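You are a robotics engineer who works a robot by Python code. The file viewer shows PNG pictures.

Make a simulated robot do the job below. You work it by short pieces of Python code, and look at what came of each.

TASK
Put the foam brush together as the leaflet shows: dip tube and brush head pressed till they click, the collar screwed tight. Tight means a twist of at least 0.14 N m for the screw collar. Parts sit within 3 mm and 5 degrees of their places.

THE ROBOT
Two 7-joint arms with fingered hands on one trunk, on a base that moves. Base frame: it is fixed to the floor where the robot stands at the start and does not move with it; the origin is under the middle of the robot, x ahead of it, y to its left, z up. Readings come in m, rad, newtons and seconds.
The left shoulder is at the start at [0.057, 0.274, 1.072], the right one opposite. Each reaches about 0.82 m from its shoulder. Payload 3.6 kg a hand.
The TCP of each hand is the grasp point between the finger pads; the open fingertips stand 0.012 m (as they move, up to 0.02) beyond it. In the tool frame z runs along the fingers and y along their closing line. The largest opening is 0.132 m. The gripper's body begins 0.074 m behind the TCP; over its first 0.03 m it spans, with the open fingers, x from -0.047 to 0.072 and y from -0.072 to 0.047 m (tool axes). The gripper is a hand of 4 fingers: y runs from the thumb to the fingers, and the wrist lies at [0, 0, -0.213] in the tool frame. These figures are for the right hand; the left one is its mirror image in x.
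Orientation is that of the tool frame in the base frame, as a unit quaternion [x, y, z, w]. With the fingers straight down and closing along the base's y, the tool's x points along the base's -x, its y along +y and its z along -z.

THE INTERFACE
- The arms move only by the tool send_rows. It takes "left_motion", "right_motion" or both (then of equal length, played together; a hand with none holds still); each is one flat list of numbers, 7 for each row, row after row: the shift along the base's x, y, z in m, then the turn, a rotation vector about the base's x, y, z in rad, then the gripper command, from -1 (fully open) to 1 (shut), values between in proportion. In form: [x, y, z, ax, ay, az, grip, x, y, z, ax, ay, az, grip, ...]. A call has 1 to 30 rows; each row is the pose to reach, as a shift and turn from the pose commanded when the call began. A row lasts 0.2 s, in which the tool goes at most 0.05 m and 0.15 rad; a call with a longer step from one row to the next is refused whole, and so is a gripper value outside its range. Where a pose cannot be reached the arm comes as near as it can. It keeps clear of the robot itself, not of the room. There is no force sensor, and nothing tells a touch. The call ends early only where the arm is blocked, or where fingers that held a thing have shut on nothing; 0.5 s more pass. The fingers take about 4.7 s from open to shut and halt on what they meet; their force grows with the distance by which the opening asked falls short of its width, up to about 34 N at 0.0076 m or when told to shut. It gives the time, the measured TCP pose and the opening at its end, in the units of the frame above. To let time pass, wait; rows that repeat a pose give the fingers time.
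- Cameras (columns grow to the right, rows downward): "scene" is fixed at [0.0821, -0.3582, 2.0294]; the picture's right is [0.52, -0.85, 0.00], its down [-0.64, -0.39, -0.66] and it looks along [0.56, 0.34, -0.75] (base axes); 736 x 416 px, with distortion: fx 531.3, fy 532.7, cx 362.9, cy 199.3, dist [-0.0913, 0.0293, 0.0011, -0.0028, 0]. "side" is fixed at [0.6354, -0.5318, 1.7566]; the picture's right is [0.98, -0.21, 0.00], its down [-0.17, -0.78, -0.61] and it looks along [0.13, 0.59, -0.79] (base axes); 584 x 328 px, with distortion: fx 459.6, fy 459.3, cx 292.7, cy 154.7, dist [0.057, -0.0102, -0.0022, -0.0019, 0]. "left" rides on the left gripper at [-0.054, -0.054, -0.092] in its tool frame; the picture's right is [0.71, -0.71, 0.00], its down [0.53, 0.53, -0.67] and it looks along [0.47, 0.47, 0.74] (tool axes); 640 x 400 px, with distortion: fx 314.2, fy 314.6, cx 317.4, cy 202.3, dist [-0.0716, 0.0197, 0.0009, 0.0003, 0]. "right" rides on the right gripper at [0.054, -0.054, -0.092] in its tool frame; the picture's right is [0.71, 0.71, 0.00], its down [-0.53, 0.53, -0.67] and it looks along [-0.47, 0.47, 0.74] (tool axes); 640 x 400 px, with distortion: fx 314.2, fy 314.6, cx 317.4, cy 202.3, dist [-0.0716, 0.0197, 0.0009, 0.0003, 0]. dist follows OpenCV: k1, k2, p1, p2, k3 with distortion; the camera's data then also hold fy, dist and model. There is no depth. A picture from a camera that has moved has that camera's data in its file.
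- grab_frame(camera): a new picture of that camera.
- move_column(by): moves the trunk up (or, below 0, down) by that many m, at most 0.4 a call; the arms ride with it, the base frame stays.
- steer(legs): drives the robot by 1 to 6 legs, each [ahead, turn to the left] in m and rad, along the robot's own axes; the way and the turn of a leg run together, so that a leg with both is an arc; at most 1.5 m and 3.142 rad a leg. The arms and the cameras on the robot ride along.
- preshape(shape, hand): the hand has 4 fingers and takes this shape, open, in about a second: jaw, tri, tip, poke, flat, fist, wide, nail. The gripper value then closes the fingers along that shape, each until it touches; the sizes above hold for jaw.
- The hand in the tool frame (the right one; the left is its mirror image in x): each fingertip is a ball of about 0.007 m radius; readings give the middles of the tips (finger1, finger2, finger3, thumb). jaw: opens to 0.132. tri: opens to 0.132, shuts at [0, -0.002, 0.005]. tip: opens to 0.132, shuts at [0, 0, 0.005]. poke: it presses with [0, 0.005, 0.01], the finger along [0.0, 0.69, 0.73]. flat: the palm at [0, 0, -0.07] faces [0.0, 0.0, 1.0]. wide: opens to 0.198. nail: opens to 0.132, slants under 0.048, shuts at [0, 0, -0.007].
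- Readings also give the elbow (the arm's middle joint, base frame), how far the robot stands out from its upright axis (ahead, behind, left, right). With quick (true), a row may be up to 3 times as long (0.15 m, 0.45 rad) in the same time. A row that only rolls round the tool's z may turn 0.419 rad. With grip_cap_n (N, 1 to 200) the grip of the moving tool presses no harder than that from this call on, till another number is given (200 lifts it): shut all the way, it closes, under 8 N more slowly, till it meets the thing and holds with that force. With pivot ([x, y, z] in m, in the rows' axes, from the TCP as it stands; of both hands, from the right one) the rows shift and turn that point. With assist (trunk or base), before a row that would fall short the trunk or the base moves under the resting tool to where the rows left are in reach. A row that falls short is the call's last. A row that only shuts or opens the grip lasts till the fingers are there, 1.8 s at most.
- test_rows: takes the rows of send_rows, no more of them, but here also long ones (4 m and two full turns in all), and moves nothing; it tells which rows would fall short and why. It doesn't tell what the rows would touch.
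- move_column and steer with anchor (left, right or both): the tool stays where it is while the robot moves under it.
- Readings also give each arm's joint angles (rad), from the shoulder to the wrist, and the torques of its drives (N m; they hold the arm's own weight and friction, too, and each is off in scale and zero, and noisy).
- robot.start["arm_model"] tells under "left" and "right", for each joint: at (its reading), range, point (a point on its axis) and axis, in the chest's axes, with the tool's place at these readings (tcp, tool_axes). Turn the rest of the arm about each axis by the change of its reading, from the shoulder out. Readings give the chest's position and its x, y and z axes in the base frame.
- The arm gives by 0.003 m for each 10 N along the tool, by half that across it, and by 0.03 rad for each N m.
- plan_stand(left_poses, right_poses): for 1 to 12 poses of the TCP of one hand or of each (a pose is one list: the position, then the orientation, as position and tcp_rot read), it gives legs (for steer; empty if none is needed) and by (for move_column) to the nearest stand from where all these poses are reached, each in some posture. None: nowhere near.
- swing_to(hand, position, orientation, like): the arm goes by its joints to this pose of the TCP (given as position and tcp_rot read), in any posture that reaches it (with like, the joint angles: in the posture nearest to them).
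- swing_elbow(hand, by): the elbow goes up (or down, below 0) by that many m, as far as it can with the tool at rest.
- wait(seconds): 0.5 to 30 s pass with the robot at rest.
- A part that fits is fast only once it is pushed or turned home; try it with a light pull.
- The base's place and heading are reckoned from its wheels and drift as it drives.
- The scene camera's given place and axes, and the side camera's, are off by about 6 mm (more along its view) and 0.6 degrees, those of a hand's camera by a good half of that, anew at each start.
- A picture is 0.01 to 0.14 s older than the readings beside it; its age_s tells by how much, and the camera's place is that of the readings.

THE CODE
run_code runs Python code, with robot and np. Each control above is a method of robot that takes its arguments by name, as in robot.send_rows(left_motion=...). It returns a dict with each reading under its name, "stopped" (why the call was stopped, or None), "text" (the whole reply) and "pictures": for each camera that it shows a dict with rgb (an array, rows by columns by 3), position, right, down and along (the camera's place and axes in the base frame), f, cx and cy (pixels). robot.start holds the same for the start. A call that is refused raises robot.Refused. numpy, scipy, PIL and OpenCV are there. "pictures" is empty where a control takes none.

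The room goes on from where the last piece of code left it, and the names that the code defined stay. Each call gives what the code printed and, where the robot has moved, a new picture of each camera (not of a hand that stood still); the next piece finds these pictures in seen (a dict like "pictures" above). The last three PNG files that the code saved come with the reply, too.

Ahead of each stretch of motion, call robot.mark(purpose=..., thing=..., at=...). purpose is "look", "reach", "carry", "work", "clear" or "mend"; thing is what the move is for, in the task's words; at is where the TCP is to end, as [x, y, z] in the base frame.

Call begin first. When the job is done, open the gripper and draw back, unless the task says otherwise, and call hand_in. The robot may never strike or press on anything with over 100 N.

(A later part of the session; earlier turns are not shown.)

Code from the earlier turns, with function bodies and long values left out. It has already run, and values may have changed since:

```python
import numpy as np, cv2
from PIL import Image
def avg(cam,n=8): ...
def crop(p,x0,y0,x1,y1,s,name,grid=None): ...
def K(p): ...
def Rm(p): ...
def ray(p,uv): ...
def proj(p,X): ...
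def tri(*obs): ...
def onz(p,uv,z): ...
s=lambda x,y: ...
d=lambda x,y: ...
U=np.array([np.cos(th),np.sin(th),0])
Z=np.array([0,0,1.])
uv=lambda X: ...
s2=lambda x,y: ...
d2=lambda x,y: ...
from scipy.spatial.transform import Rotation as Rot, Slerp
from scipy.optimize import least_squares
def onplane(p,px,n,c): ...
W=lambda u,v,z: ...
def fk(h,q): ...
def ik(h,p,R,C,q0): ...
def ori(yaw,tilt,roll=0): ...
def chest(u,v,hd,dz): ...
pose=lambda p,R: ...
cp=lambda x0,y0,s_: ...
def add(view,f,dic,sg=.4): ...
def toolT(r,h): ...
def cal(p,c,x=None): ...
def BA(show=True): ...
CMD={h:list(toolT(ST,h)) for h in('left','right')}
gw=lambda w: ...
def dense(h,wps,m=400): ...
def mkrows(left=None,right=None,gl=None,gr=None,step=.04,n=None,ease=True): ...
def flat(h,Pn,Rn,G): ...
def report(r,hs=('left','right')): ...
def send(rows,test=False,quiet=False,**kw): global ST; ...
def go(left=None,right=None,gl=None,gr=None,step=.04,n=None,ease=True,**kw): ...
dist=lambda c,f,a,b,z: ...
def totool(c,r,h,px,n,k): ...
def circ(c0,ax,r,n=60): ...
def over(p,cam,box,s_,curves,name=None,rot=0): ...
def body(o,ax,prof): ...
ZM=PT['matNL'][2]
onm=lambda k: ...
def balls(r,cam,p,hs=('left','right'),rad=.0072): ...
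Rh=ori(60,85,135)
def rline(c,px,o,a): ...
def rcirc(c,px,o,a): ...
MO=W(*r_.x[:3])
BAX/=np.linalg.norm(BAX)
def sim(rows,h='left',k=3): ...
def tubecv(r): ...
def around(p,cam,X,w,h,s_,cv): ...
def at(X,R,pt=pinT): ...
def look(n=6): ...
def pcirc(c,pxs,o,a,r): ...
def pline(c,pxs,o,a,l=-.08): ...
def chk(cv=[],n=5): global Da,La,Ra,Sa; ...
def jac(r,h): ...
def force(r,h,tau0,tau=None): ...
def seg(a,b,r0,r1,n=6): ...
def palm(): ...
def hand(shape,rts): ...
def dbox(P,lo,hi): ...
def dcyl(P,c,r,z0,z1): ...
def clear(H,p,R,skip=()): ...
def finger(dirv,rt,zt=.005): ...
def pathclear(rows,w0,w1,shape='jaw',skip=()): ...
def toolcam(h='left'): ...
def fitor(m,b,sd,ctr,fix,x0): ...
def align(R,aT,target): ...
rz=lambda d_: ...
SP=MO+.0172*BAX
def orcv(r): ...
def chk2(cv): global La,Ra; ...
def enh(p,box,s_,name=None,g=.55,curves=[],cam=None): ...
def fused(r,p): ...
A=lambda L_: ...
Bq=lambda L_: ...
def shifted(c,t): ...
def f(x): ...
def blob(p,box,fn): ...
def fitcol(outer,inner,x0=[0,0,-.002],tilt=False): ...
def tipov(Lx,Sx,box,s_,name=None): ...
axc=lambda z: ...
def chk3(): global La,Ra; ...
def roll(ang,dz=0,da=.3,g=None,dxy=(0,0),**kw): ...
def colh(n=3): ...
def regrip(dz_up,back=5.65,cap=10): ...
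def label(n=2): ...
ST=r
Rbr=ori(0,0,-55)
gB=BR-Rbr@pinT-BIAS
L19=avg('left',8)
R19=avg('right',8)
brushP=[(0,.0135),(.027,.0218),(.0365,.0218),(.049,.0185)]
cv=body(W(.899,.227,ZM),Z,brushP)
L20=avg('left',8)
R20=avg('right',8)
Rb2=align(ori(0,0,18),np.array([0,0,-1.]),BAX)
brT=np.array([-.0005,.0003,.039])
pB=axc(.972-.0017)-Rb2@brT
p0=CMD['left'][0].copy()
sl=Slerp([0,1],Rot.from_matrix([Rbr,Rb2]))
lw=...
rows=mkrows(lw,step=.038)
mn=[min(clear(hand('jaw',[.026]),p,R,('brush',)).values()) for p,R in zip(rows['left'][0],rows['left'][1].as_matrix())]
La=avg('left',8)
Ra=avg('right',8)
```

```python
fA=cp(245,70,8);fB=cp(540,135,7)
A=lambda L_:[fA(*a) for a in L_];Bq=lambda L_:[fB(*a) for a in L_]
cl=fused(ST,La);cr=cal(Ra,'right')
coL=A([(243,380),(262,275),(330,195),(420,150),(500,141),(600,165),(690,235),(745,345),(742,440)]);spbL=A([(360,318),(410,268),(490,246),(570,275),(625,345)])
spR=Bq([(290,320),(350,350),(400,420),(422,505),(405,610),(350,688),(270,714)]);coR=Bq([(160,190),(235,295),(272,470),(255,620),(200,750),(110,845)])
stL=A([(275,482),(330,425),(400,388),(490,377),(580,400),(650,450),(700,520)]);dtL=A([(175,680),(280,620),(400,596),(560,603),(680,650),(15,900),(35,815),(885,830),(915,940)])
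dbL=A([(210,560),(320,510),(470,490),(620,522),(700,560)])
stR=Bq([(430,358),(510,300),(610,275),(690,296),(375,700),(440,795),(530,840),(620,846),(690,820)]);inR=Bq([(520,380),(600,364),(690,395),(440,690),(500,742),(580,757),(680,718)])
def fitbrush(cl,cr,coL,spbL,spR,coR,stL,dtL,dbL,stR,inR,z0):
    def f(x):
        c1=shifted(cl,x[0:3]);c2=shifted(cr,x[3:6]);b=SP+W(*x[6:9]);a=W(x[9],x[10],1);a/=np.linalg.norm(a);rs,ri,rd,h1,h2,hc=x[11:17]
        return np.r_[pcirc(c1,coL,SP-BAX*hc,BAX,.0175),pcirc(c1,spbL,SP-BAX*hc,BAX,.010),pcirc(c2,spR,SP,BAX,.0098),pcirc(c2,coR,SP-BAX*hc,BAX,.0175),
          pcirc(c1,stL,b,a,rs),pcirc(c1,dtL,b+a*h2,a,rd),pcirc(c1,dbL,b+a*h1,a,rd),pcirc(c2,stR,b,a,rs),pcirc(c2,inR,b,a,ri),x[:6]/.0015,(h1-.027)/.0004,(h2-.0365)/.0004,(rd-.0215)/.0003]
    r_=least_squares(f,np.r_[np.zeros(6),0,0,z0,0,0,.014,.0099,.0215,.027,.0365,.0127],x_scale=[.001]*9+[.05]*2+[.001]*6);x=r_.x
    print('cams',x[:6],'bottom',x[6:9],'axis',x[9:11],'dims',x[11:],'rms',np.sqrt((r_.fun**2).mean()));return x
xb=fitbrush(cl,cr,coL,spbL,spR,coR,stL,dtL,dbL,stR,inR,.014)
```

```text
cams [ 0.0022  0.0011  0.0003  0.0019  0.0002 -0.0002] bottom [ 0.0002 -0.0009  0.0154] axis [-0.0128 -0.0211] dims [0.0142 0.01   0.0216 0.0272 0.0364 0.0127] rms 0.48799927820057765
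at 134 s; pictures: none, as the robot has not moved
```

```python
bw=CMD['left'][0]+Rb2@brT
Rb3=Rot.from_rotvec(-.012*U).as_matrix()@Rb2;print(uv(-Rb3[:,2]))
pB2=bw+W(-.0003,.0009,-.0125)-Rb3@brT
r=go([(pB2,Rb3)],step=.005)
La=avg('left',8);Ra=avg('right',8)
enh(La,(245,70,365,200),8,'a.png',g=.8);enh(Ra,(540,135,640,285),7,'b.png',g=.8);
```

```text
[-0.0087  0.0116  0.9999]
t 135.4 stopped None chest [0.3643, -0.0552, 1.0471]
left uvz [0.745  0.2786 0.9974] err mm [-1.8 -0.7  0.6] rot err [0.004 0.003 0.   ] w 0.0394 
  q [1.974, 1.208, -1.457, 1.993, -1.11, 1.532, -0.717] tau [11.15, 1.92, 3.81, -2.33, -0.22, 0.01, 0.04] elbow [0.6  0.54 1.21] 
  tips [[-0.0262, 0.0002, 0.0048], [-0.0002, 0.0253, 0.0051], [0.0244, -0.0002, 0.005], [-0.0002, -0.0246, 0.0042]]
at 135 s; pictures: scene, left, side, a.png, b.png
```

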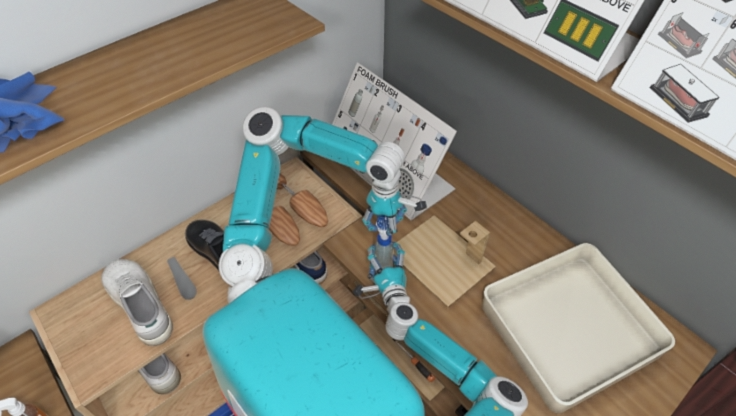

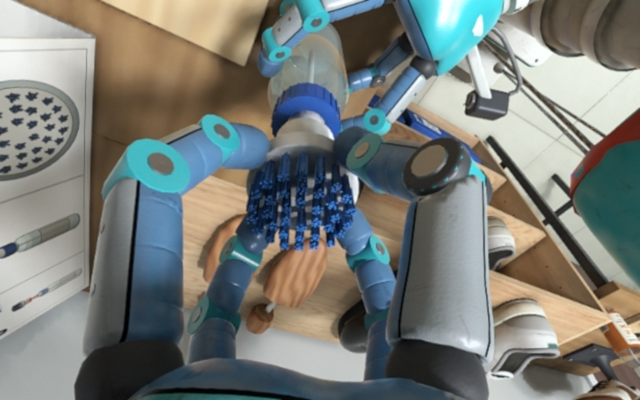

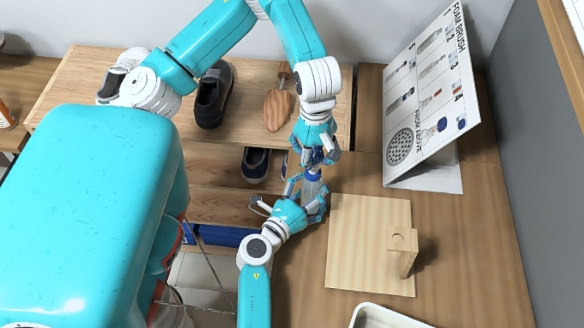

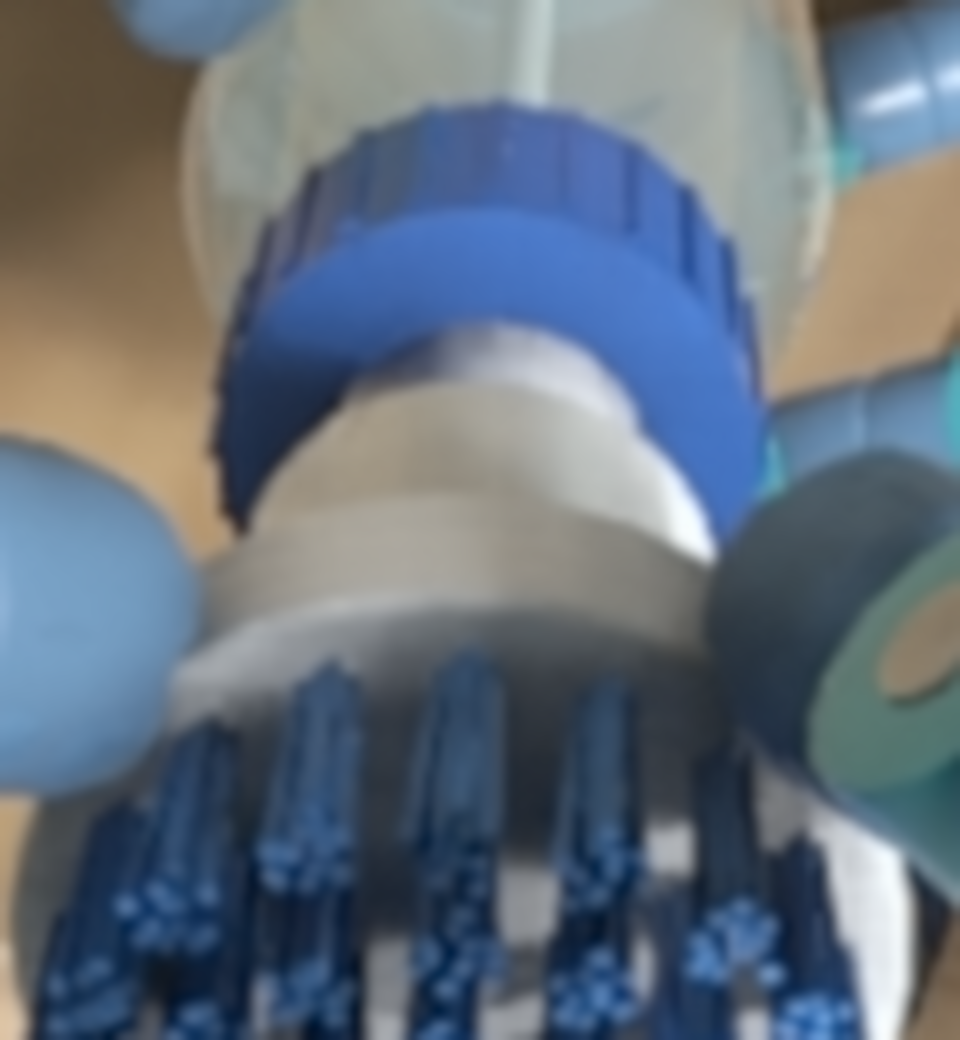

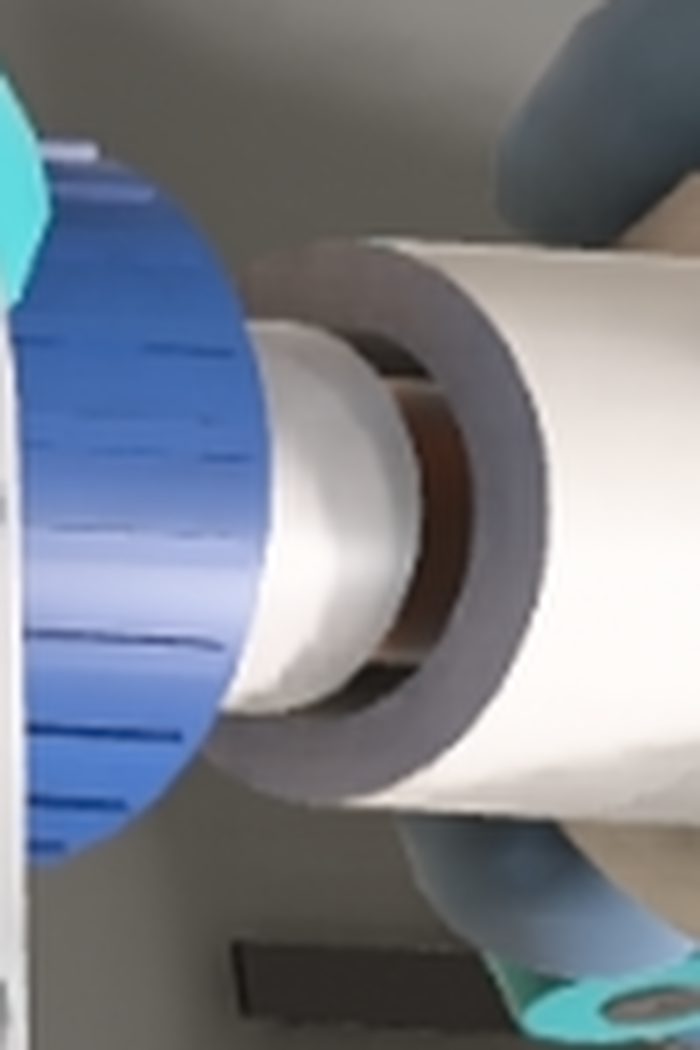

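```python
tL=np.array([11.2,1.6,3.75,-2.35,-.18,.07,.065])
robot.mark(purpose="work",thing="brush head",at=list(map(float,pB2-.015*Z)))
pB3=pB2-BAX*.009
r=go([(pB3,Rb3)],step=.0025)
print(force(ST,'left',tL))
def chk4():
    global La,Ra
    La=avg('left',6);Ra=avg('right',6)
    enh(La,(215,80,395,260),5.5,'a.png',g=.8);enh(Ra,(540,135,640,285),7,'b.png',g=.8)
chk4()
```

```text
t 137.1 stopped None chest [0.3637, -0.0553, 1.0472]
left uvz [0.7464 0.2786 0.9934] err mm [-0.3 -0.7  5.6] rot err [-0.     0.001  0.   ] w 0.0395 
  q [1.965, 1.206, -1.457, 1.998, -1.121, 1.524, -0.716] tau [7.24, 0.31, 1.47, -0.97, -0.18, 0.02, 0.04] elbow [0.61 0.54 1.2 ] 
  tips [[-0.0258, 0.0003, 0.0038], [-0.0002, 0.0253, 0.0051], [0.0244, -0.0002, 0.005], [-0.0002, -0.0246, 0.0042]]
[ 0.1 -0.5 -9.6]
at 137 s; pictures: scene, left, side, a.png, b.png
```

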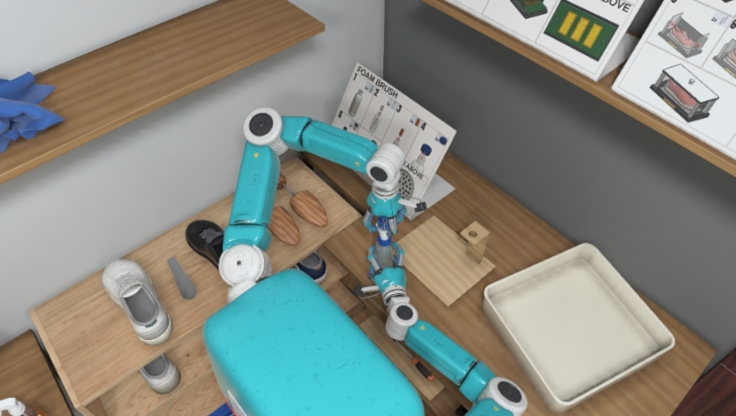

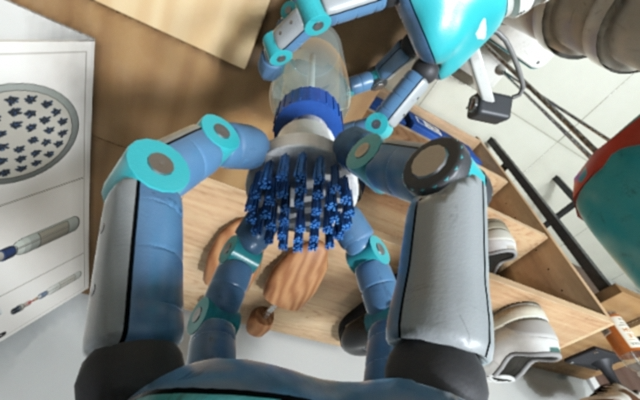

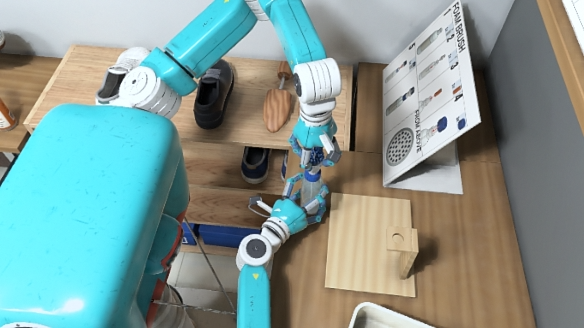

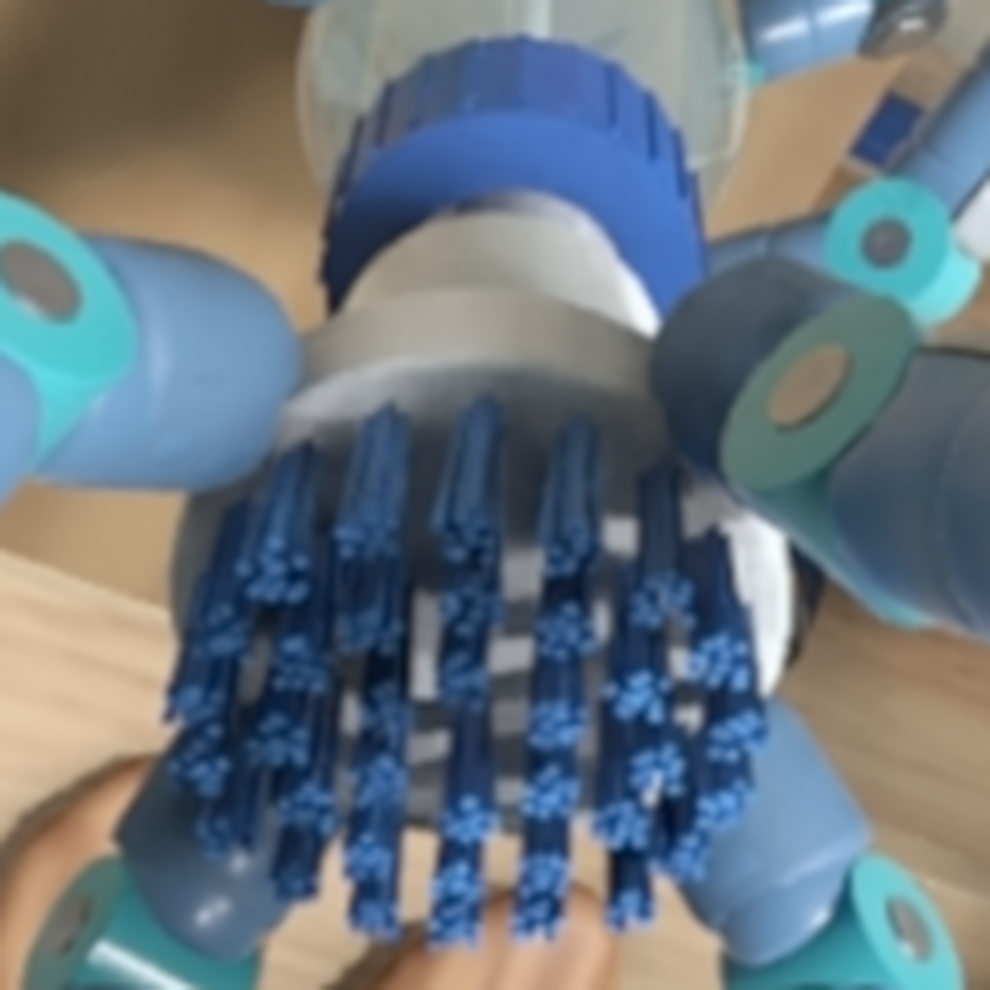

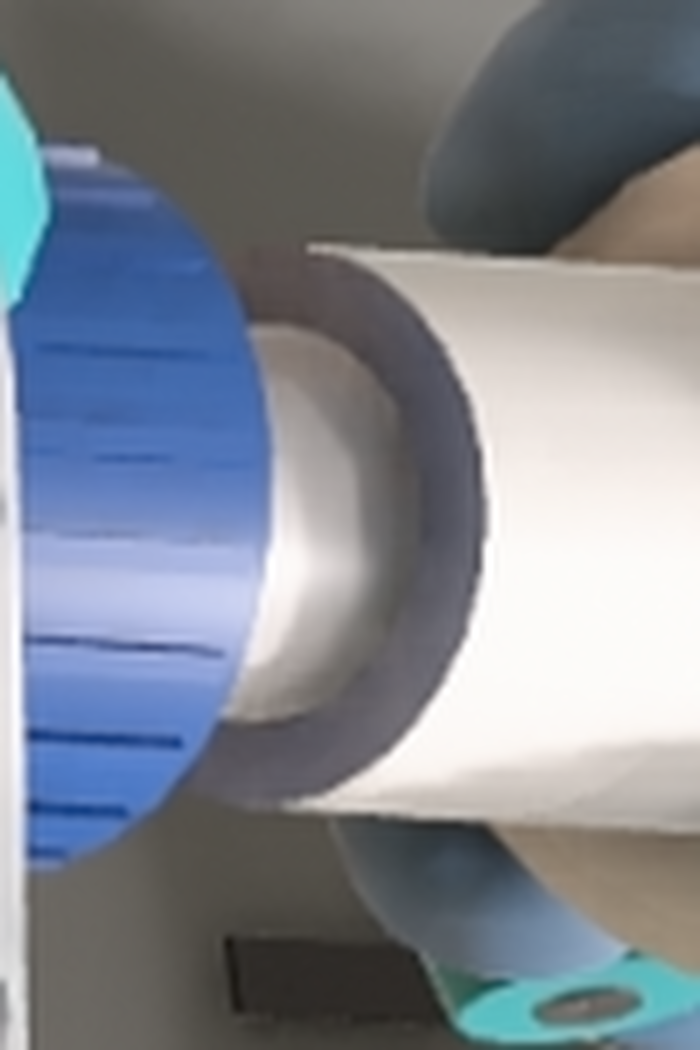

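```python
pB4=pB3+W(-.0011,-.0005,.0035)
r=go([(pB4,Rb3)],n=3,ease=False)
print(force(ST,'left',tL));chk4()
```

```text
t 138.2 stopped None chest [0.3646, -0.0558, 1.0459]
left uvz [0.7442 0.2784 0.9923] err mm [-1.5 -0.3  1. ] rot err [0.004 0.001 0.   ] w 0.0395 
  q [1.965, 1.206, -1.457, 2.004, -1.121, 1.524, -0.71] tau [10.46, 1.61, 3.62, -1.77, 0.02, -0.06, 0.05] elbow [0.61 0.54 1.2 ] 
  tips [[-0.0258, 0.0003, 0.0038], [-0.0002, 0.0253, 0.0051], [0.0251, -0.0001, 0.0052], [-0.0002, -0.0246, 0.0042]]
[-0.7 -0.8 -1.3]
at 138 s; pictures: scene, side, a.png, b.png
```

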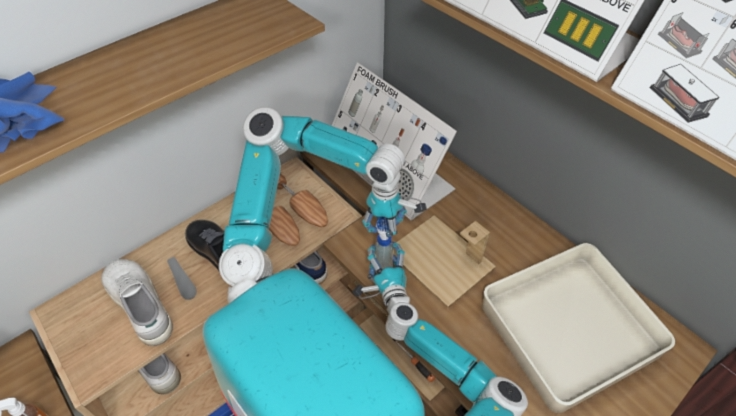

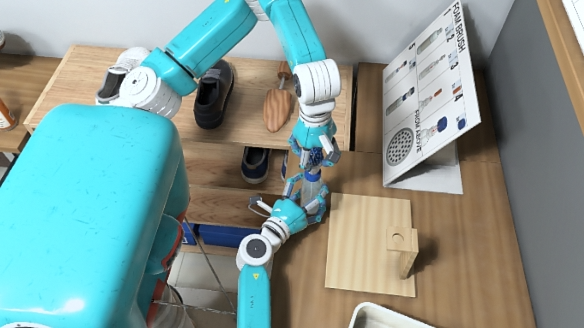

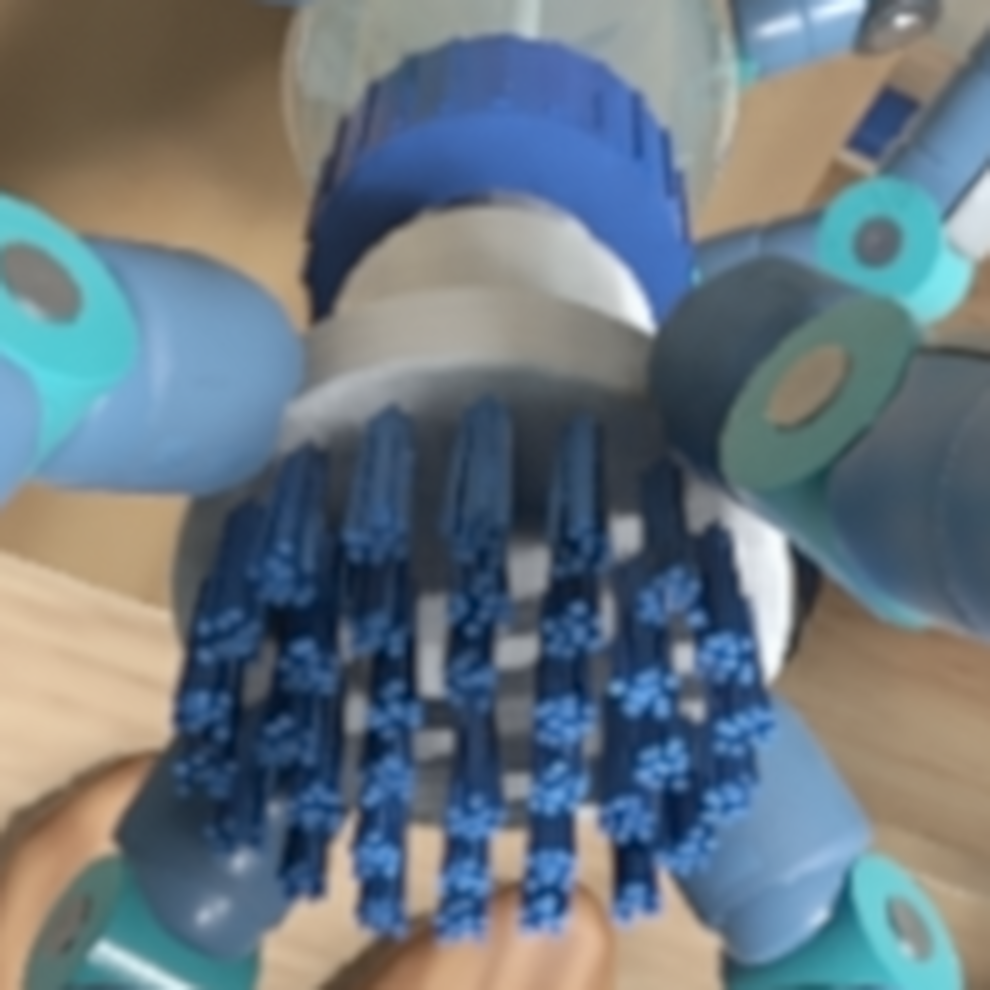

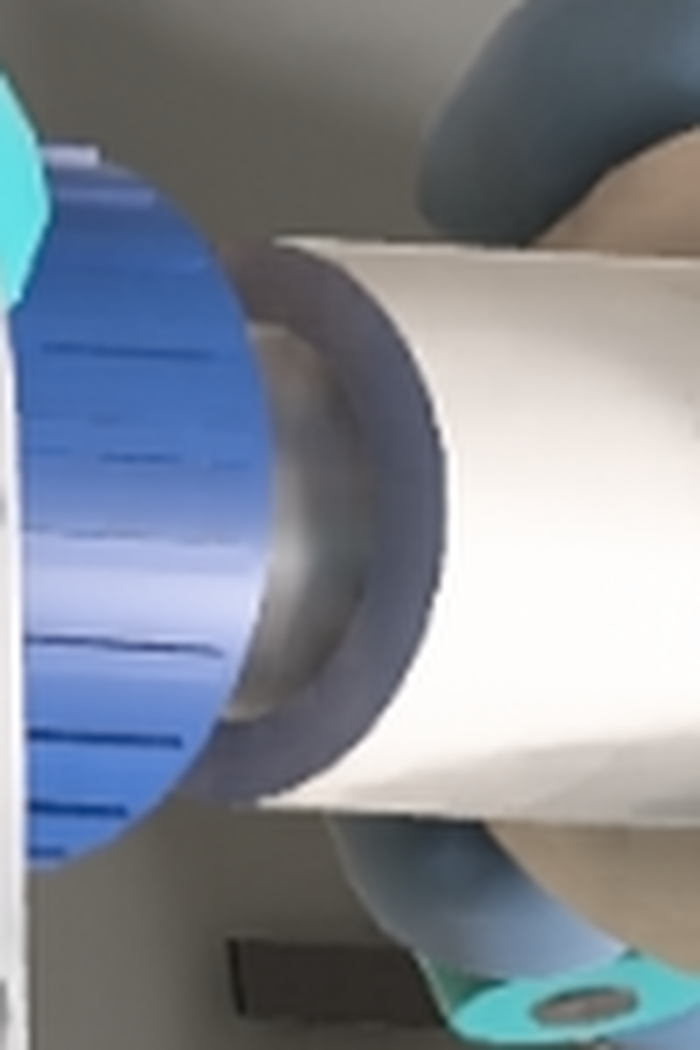

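```python
pB5=pB4-BAX*.013+W(.0003,.0002,0)
r=go([(pB5,Rb3)],step=.003,grip_cap_n=22)
print(force(ST,'left',tL));chk4()
```

```text
t 140.1 stopped None chest [0.3633, -0.0561, 1.0468]
left uvz [0.7425 0.2767 0.9859] err mm [-3.6 -2.3  7.6] rot err [-0.    -0.003  0.   ] w 0.0403 
  q [1.95, 1.206, -1.459, 2.016, -1.138, 1.508, -0.703] tau [6.62, -0.37, 1.1, -0.74, -0.17, -0.28, 0.07] elbow [0.61 0.54 1.2 ] 
  tips [[-0.0251, 0.0012, 0.0038], [-0.0002, 0.0253, 0.0051], [0.0232, -0.0006, 0.0046], [0.0007, -0.0252, 0.0042]]
[  0.6  -1.9 -12. ]
at 140 s; pictures: scene, left, side, a.png, b.png
```

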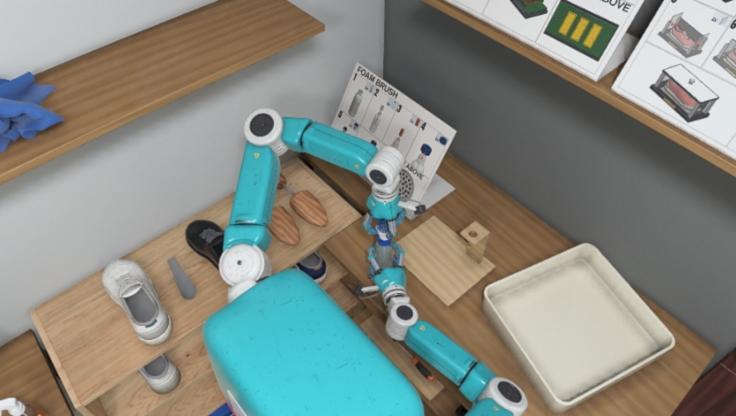

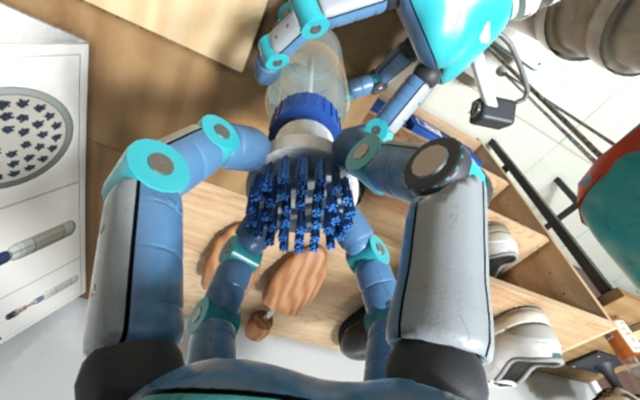

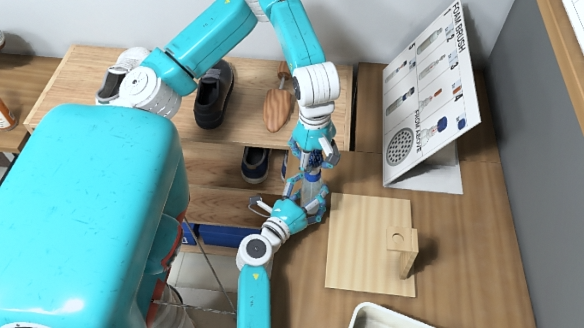

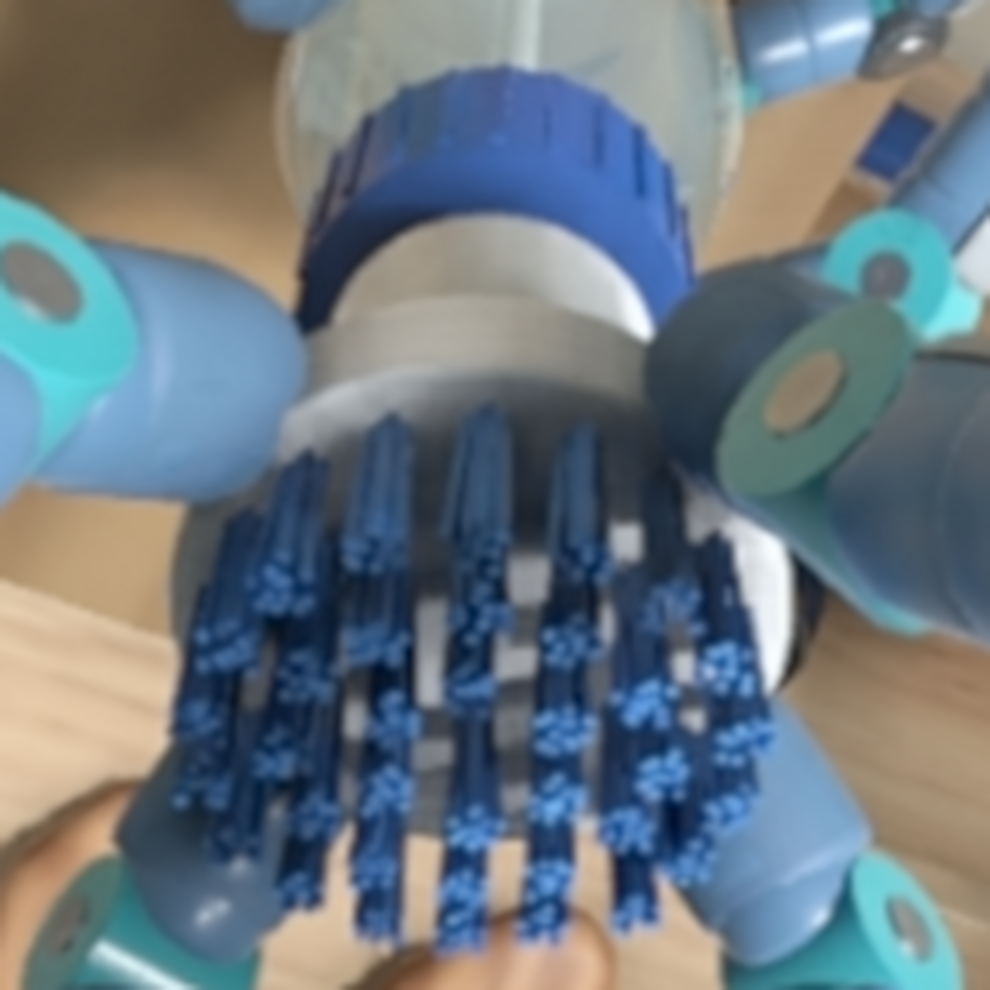

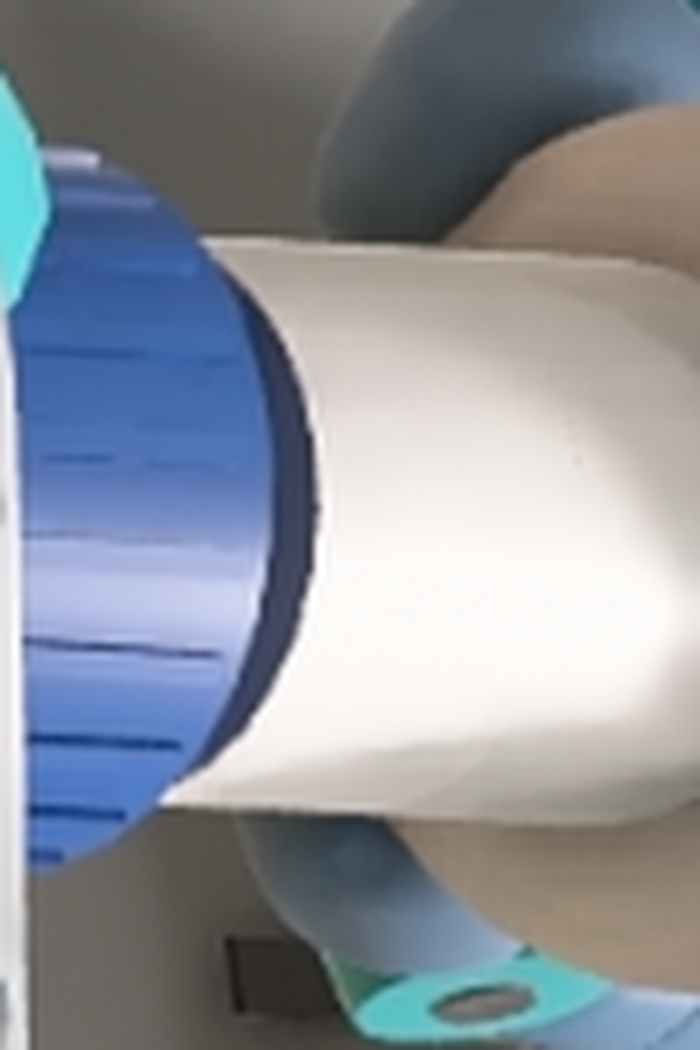

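```python
pB6=pB5-BAX*.008+W(0,.0004,0)
r=go([(pB6,Rb3)],step=.0025)
print(force(ST,'left',tL));chk4()
```

```text
t 141.8 stopped None chest [0.3632, -0.0555, 1.0475]
left uvz [0.7446 0.2766 0.9816] err mm [-1.6 -2.8 11.3] rot err [-0.002 -0.001 -0.002] w 0.0404 
  q [1.939, 1.206, -1.459, 2.019, -1.147, 1.499, -0.703] tau [3.07, -0.2, -0.39, -0.25, -0.57, -0.45, 0.08] elbow [0.61 0.54 1.2 ] 
  tips [[-0.0262, -0.0004, 0.004], [-0.0006, 0.0254, 0.0041], [0.0232, -0.0006, 0.0046], [0.0007, -0.0252, 0.0042]]
[  2.6  -2.  -18.9]
at 142 s; pictures: scene, left, side, a.png, b.png
```

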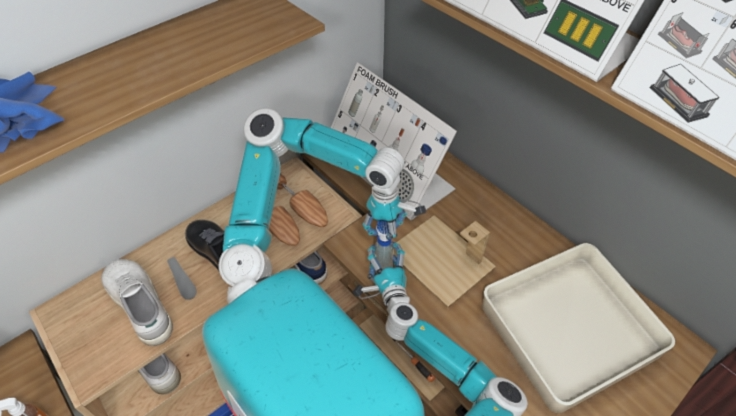

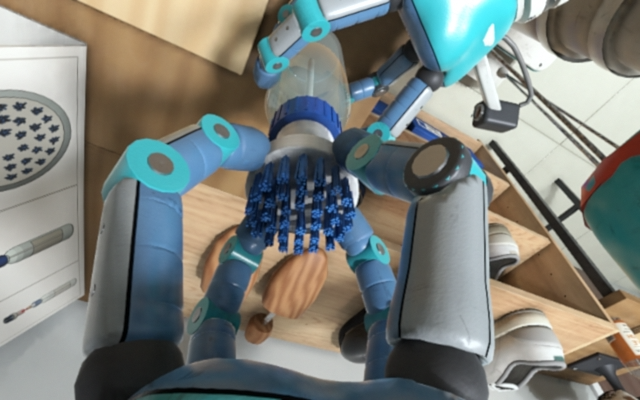

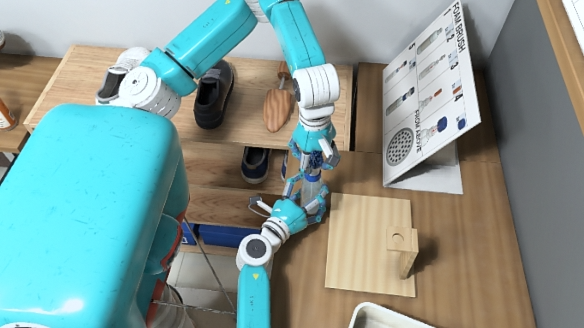

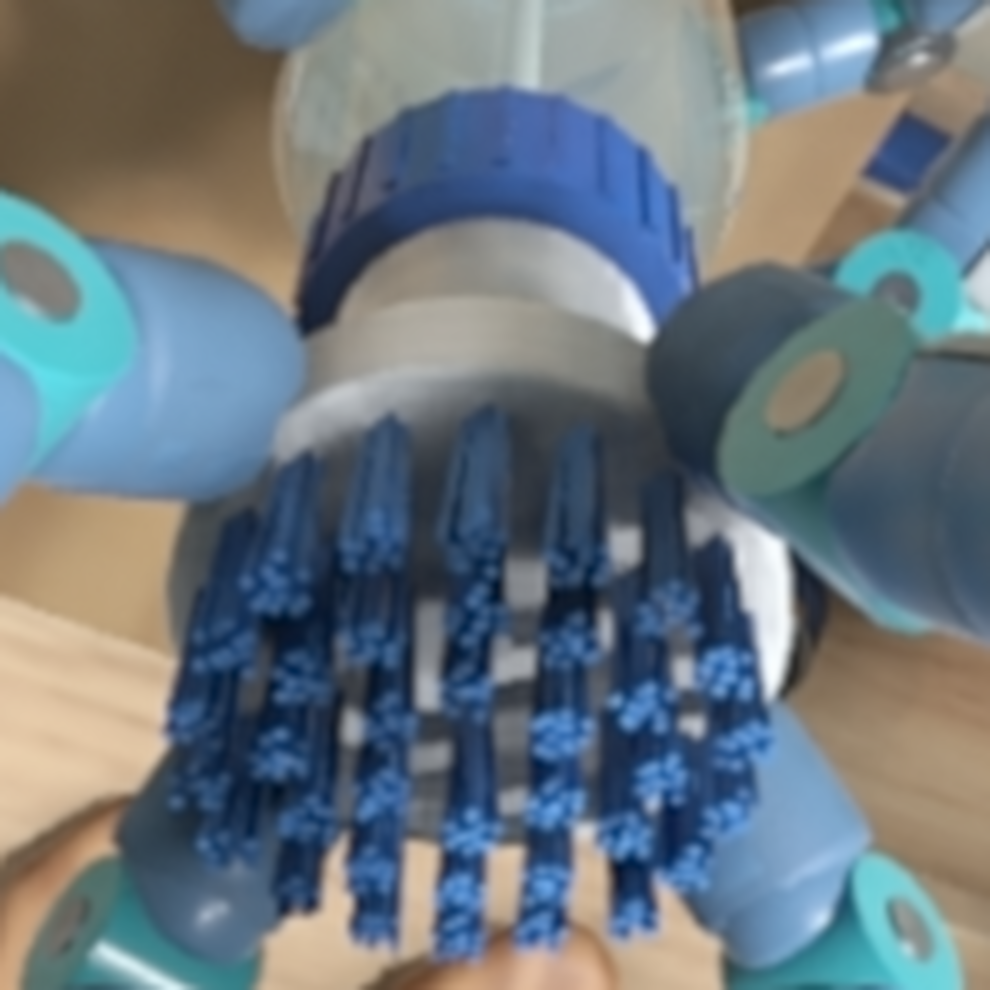

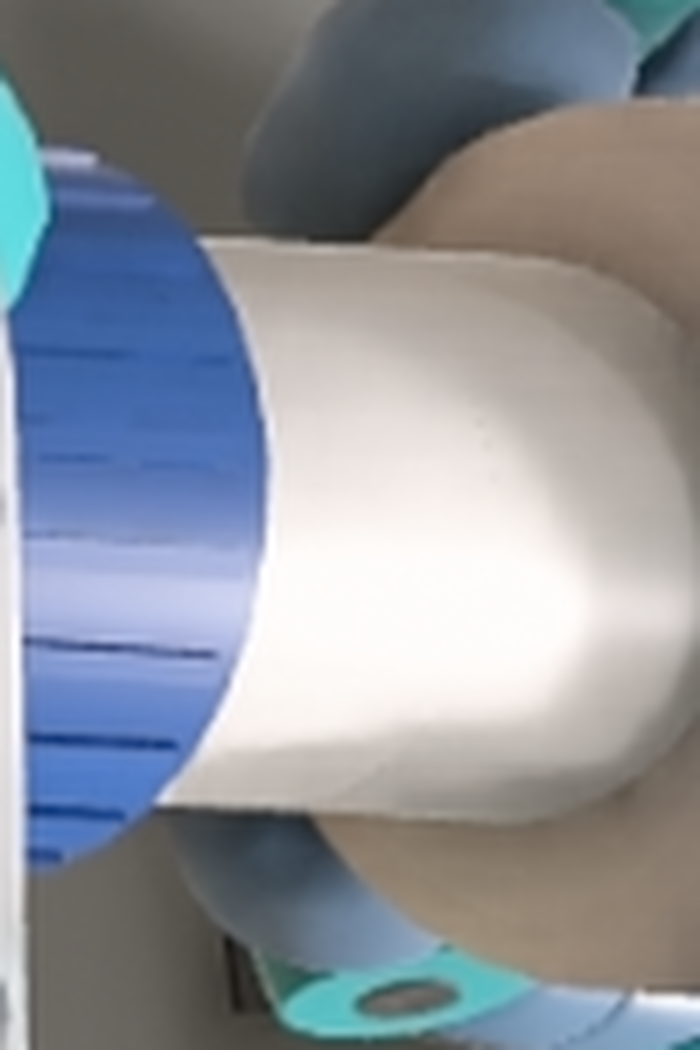

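```python
pB7=pB6+BAX*.016
r=go([(pB7,Rb3)],n=5)
print(force(ST,'left',tL));report(r,['right']);chk4()
```

```text
t 143.3 stopped None chest [0.3647, -0.0555, 1.0475]
left uvz [0.7434 0.2781 0.9861] err mm [-2.6 -1.3 -0.2] rot err [0.004 0.003 0.   ] w 0.0404 
  q [1.944, 1.206, -1.452, 2.014, -1.134, 1.517, -0.705] tau [13.27, 1.96, 4.98, -2.72, -0.24, -0.02, 0.05] elbow [0.61 0.54 1.2 ] 
  tips [[-0.0262, -0.0004, 0.004], [0.0, 0.0242, 0.0042], [0.0232, -0.0006, 0.0046], [0.0007, -0.0252, 0.0042]]
[ 0.2 -0.3  4.5]
t 143.3 stopped None chest [0.3647, -0.0555, 1.0475]
right uvz [0.7472 0.2819 0.8663] err mm [-1.3  0.1  5.1] rot err [ 0.002 -0.003  0.005] w 0.0628 
  q [1.086, 0.188, -1.34, 1.768, -0.37, -0.703, 2.157] tau [10.07, 1.68, 3.37, 1.83, 0.5, -0.16, -0.02] elbow [ 0.67 -0.19  0.88] 
  tips [[0.0343, -0.0002, 0.0051], [0.0006, 0.0355, 0.0055], [-0.0367, -0.0004, 0.0038], [-0.0005, -0.0379, 0.0042]]
at 143 s; pictures: scene, left, side, a.png, b.png
```

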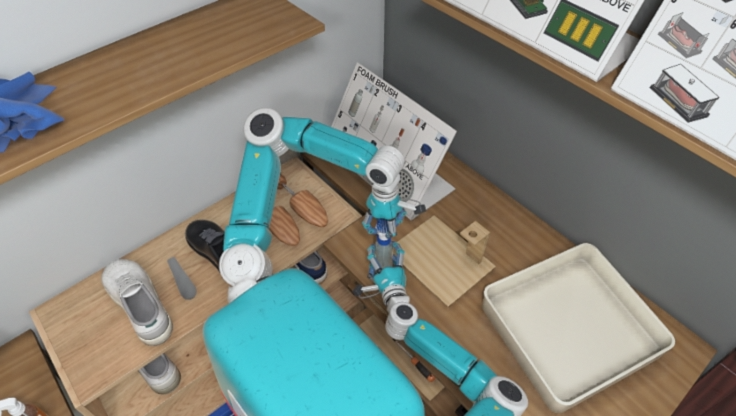

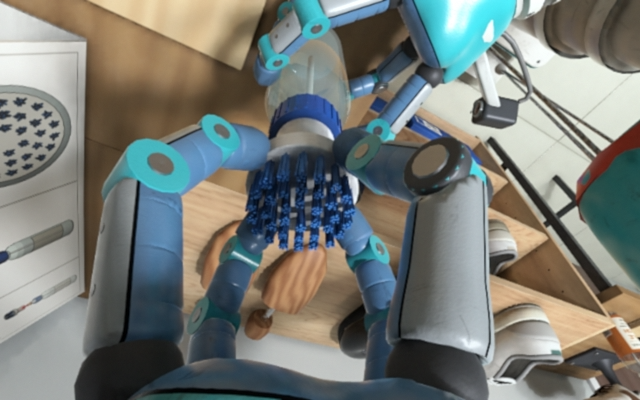

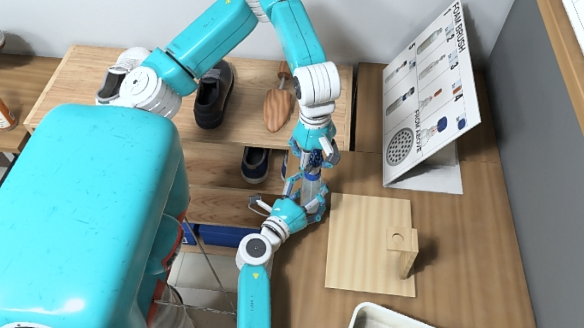

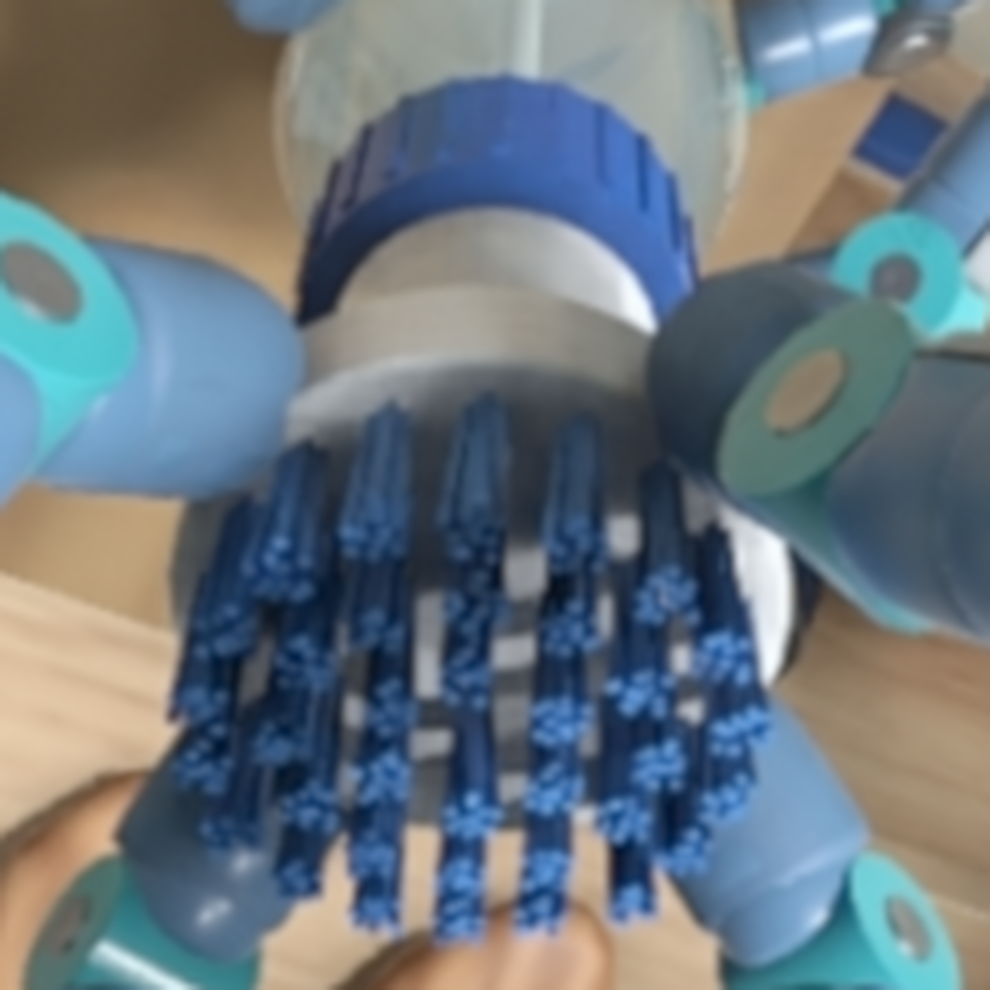

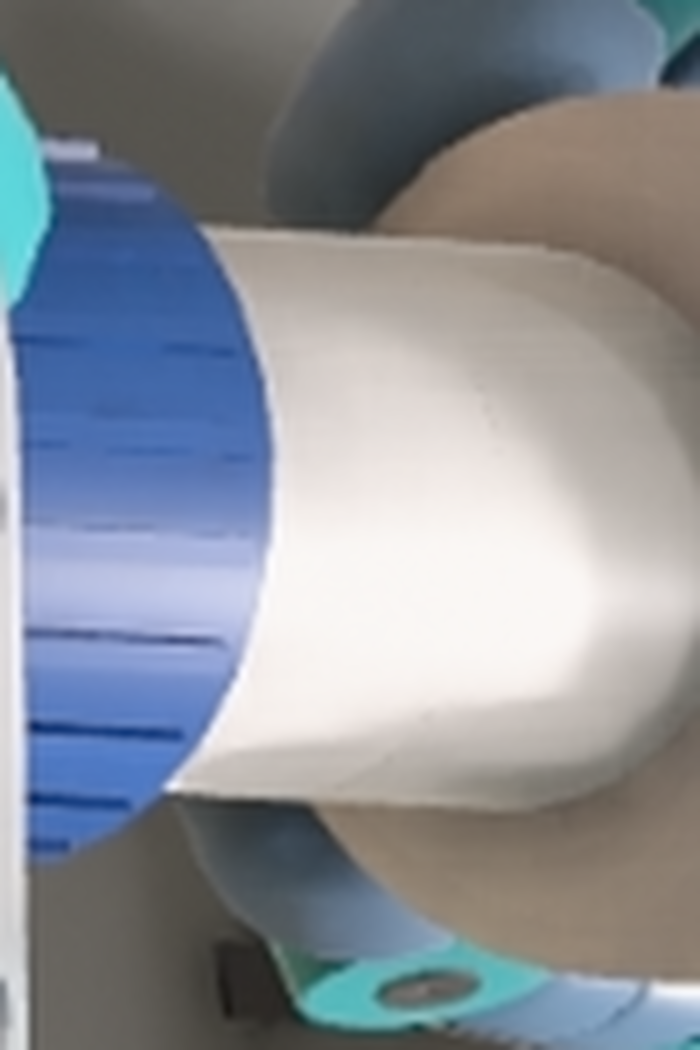

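```python
pEnd=pB7+W(0,.02,.11)
robot.mark(purpose="clear",thing="foam brush",at=list(map(float,pEnd)))
r=go([(pB7-BAX*.005,Rb3)],n=1,quiet=True)
r=go([tuple(CMD['left'])],[tuple(CMD['right'])],gl=gw(.075),gr=gw(.11),n=1)
assert r['right_width']>.1 and r['left_width']>.065
pr_=CMD['right'][0].copy()
r=go([(pB7+.05*Z,Rb3),(pEnd,Rb3)],[(pr_-Rh[:,2]*.05+.006*Z,Rh),(pr_-Rh[:,2]*.12+.06*Z,ori(60,78,135))],gl=-1.,step=.028)
Lz,Rz,Dz,Sz=look(8)
i1,_=around(Dz,'side',MO-.02*Z,45,55,8,[]);i2,_=around(Sz,'scene',MO-.02*Z,45,55,8,[]);Image.fromarray(np.hstack([i1,i2])).save('a.png')
over(Rz,'right',(130,0,560,200),3,[],'b.png',rot=1);
```

```text
t 145.5 stopped None chest [0.3647, -0.0554, 1.0475]
left uvz [0.7442 0.2786 0.9823] err mm [-1.9 -0.7  1. ] rot err [0.004 0.001 0.   ] w 0.0741 
  q [1.939, 1.206, -1.454, 2.018, -1.141, 1.511, -0.702] tau [11.05, 1.74, 3.74, -2.22, -0.21, 0.03, 0.04] elbow [0.61 0.54 1.2 ] 
  tips [[-0.0437, -0.0004, 0.0051], [0.0, 0.0442, 0.0049], [0.0438, -0.0004, 0.0045], [-0.0003, -0.044, 0.0052]]
right uvz [0.7484 0.2826 0.8646] err mm [-0.1  0.9  3.4] rot err [-0.004 -0.002  0.001] w 0.1097 
  q [1.082, 0.19, -1.344, 1.765, -0.37, -0.703, 2.159] tau [11.17, 0.64, 5.16, 3.03, -0.22, 0.07, -0.04] elbow [ 0.67 -0.19  0.88] 
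  tips [[0.062, -0.0001, 0.005], [0.0, 0.0621, 0.0055], [-0.0621, 0.0003, 0.005], [0.0, -0.0618, 0.0056]]
t 147.4 stopped None chest [0.3647, -0.0555, 1.0472]
left uvz [0.7453 0.2996 1.0995] err mm [-0.7  0.2  3.2] rot err [0.004 0.001 0.   ] w 0.1314 
  q [2.122, 1.236, -1.389, 1.794, -0.97, 1.766, -0.827] tau [10.97, 0.33, 3.35, -2.42, -0.15, -0.02, 0.1] elbow [0.58 0.53 1.24] 
  tips [[-0.073, -0.0002, 0.0046], [0.0001, 0.0732, 0.0048], [0.0729, 0.0004, 0.0052], [0.0004, -0.0727, 0.0051]]
right uvz [0.6891 0.1759 0.9341] err mm [ 0.3 -2.4  2.5] rot err [-0.006  0.     0.002] w 0.1099 
  q [1.23, 0.501, -1.318, 2.353, -0.014, -1.058, 2.075] tau [10.86, 2.97, 4.63, 2.21, -0.38, 0.14, -0.01] elbow [ 0.69 -0.27  0.95] 
  tips [[0.062, -0.0001, 0.005], [0.0, 0.0621, 0.0055], [-0.0621, 0.0003, 0.005], [0.0, -0.0618, 0.0056]]
at 147 s; pictures: scene, right, left, side, a.png, b.png
```

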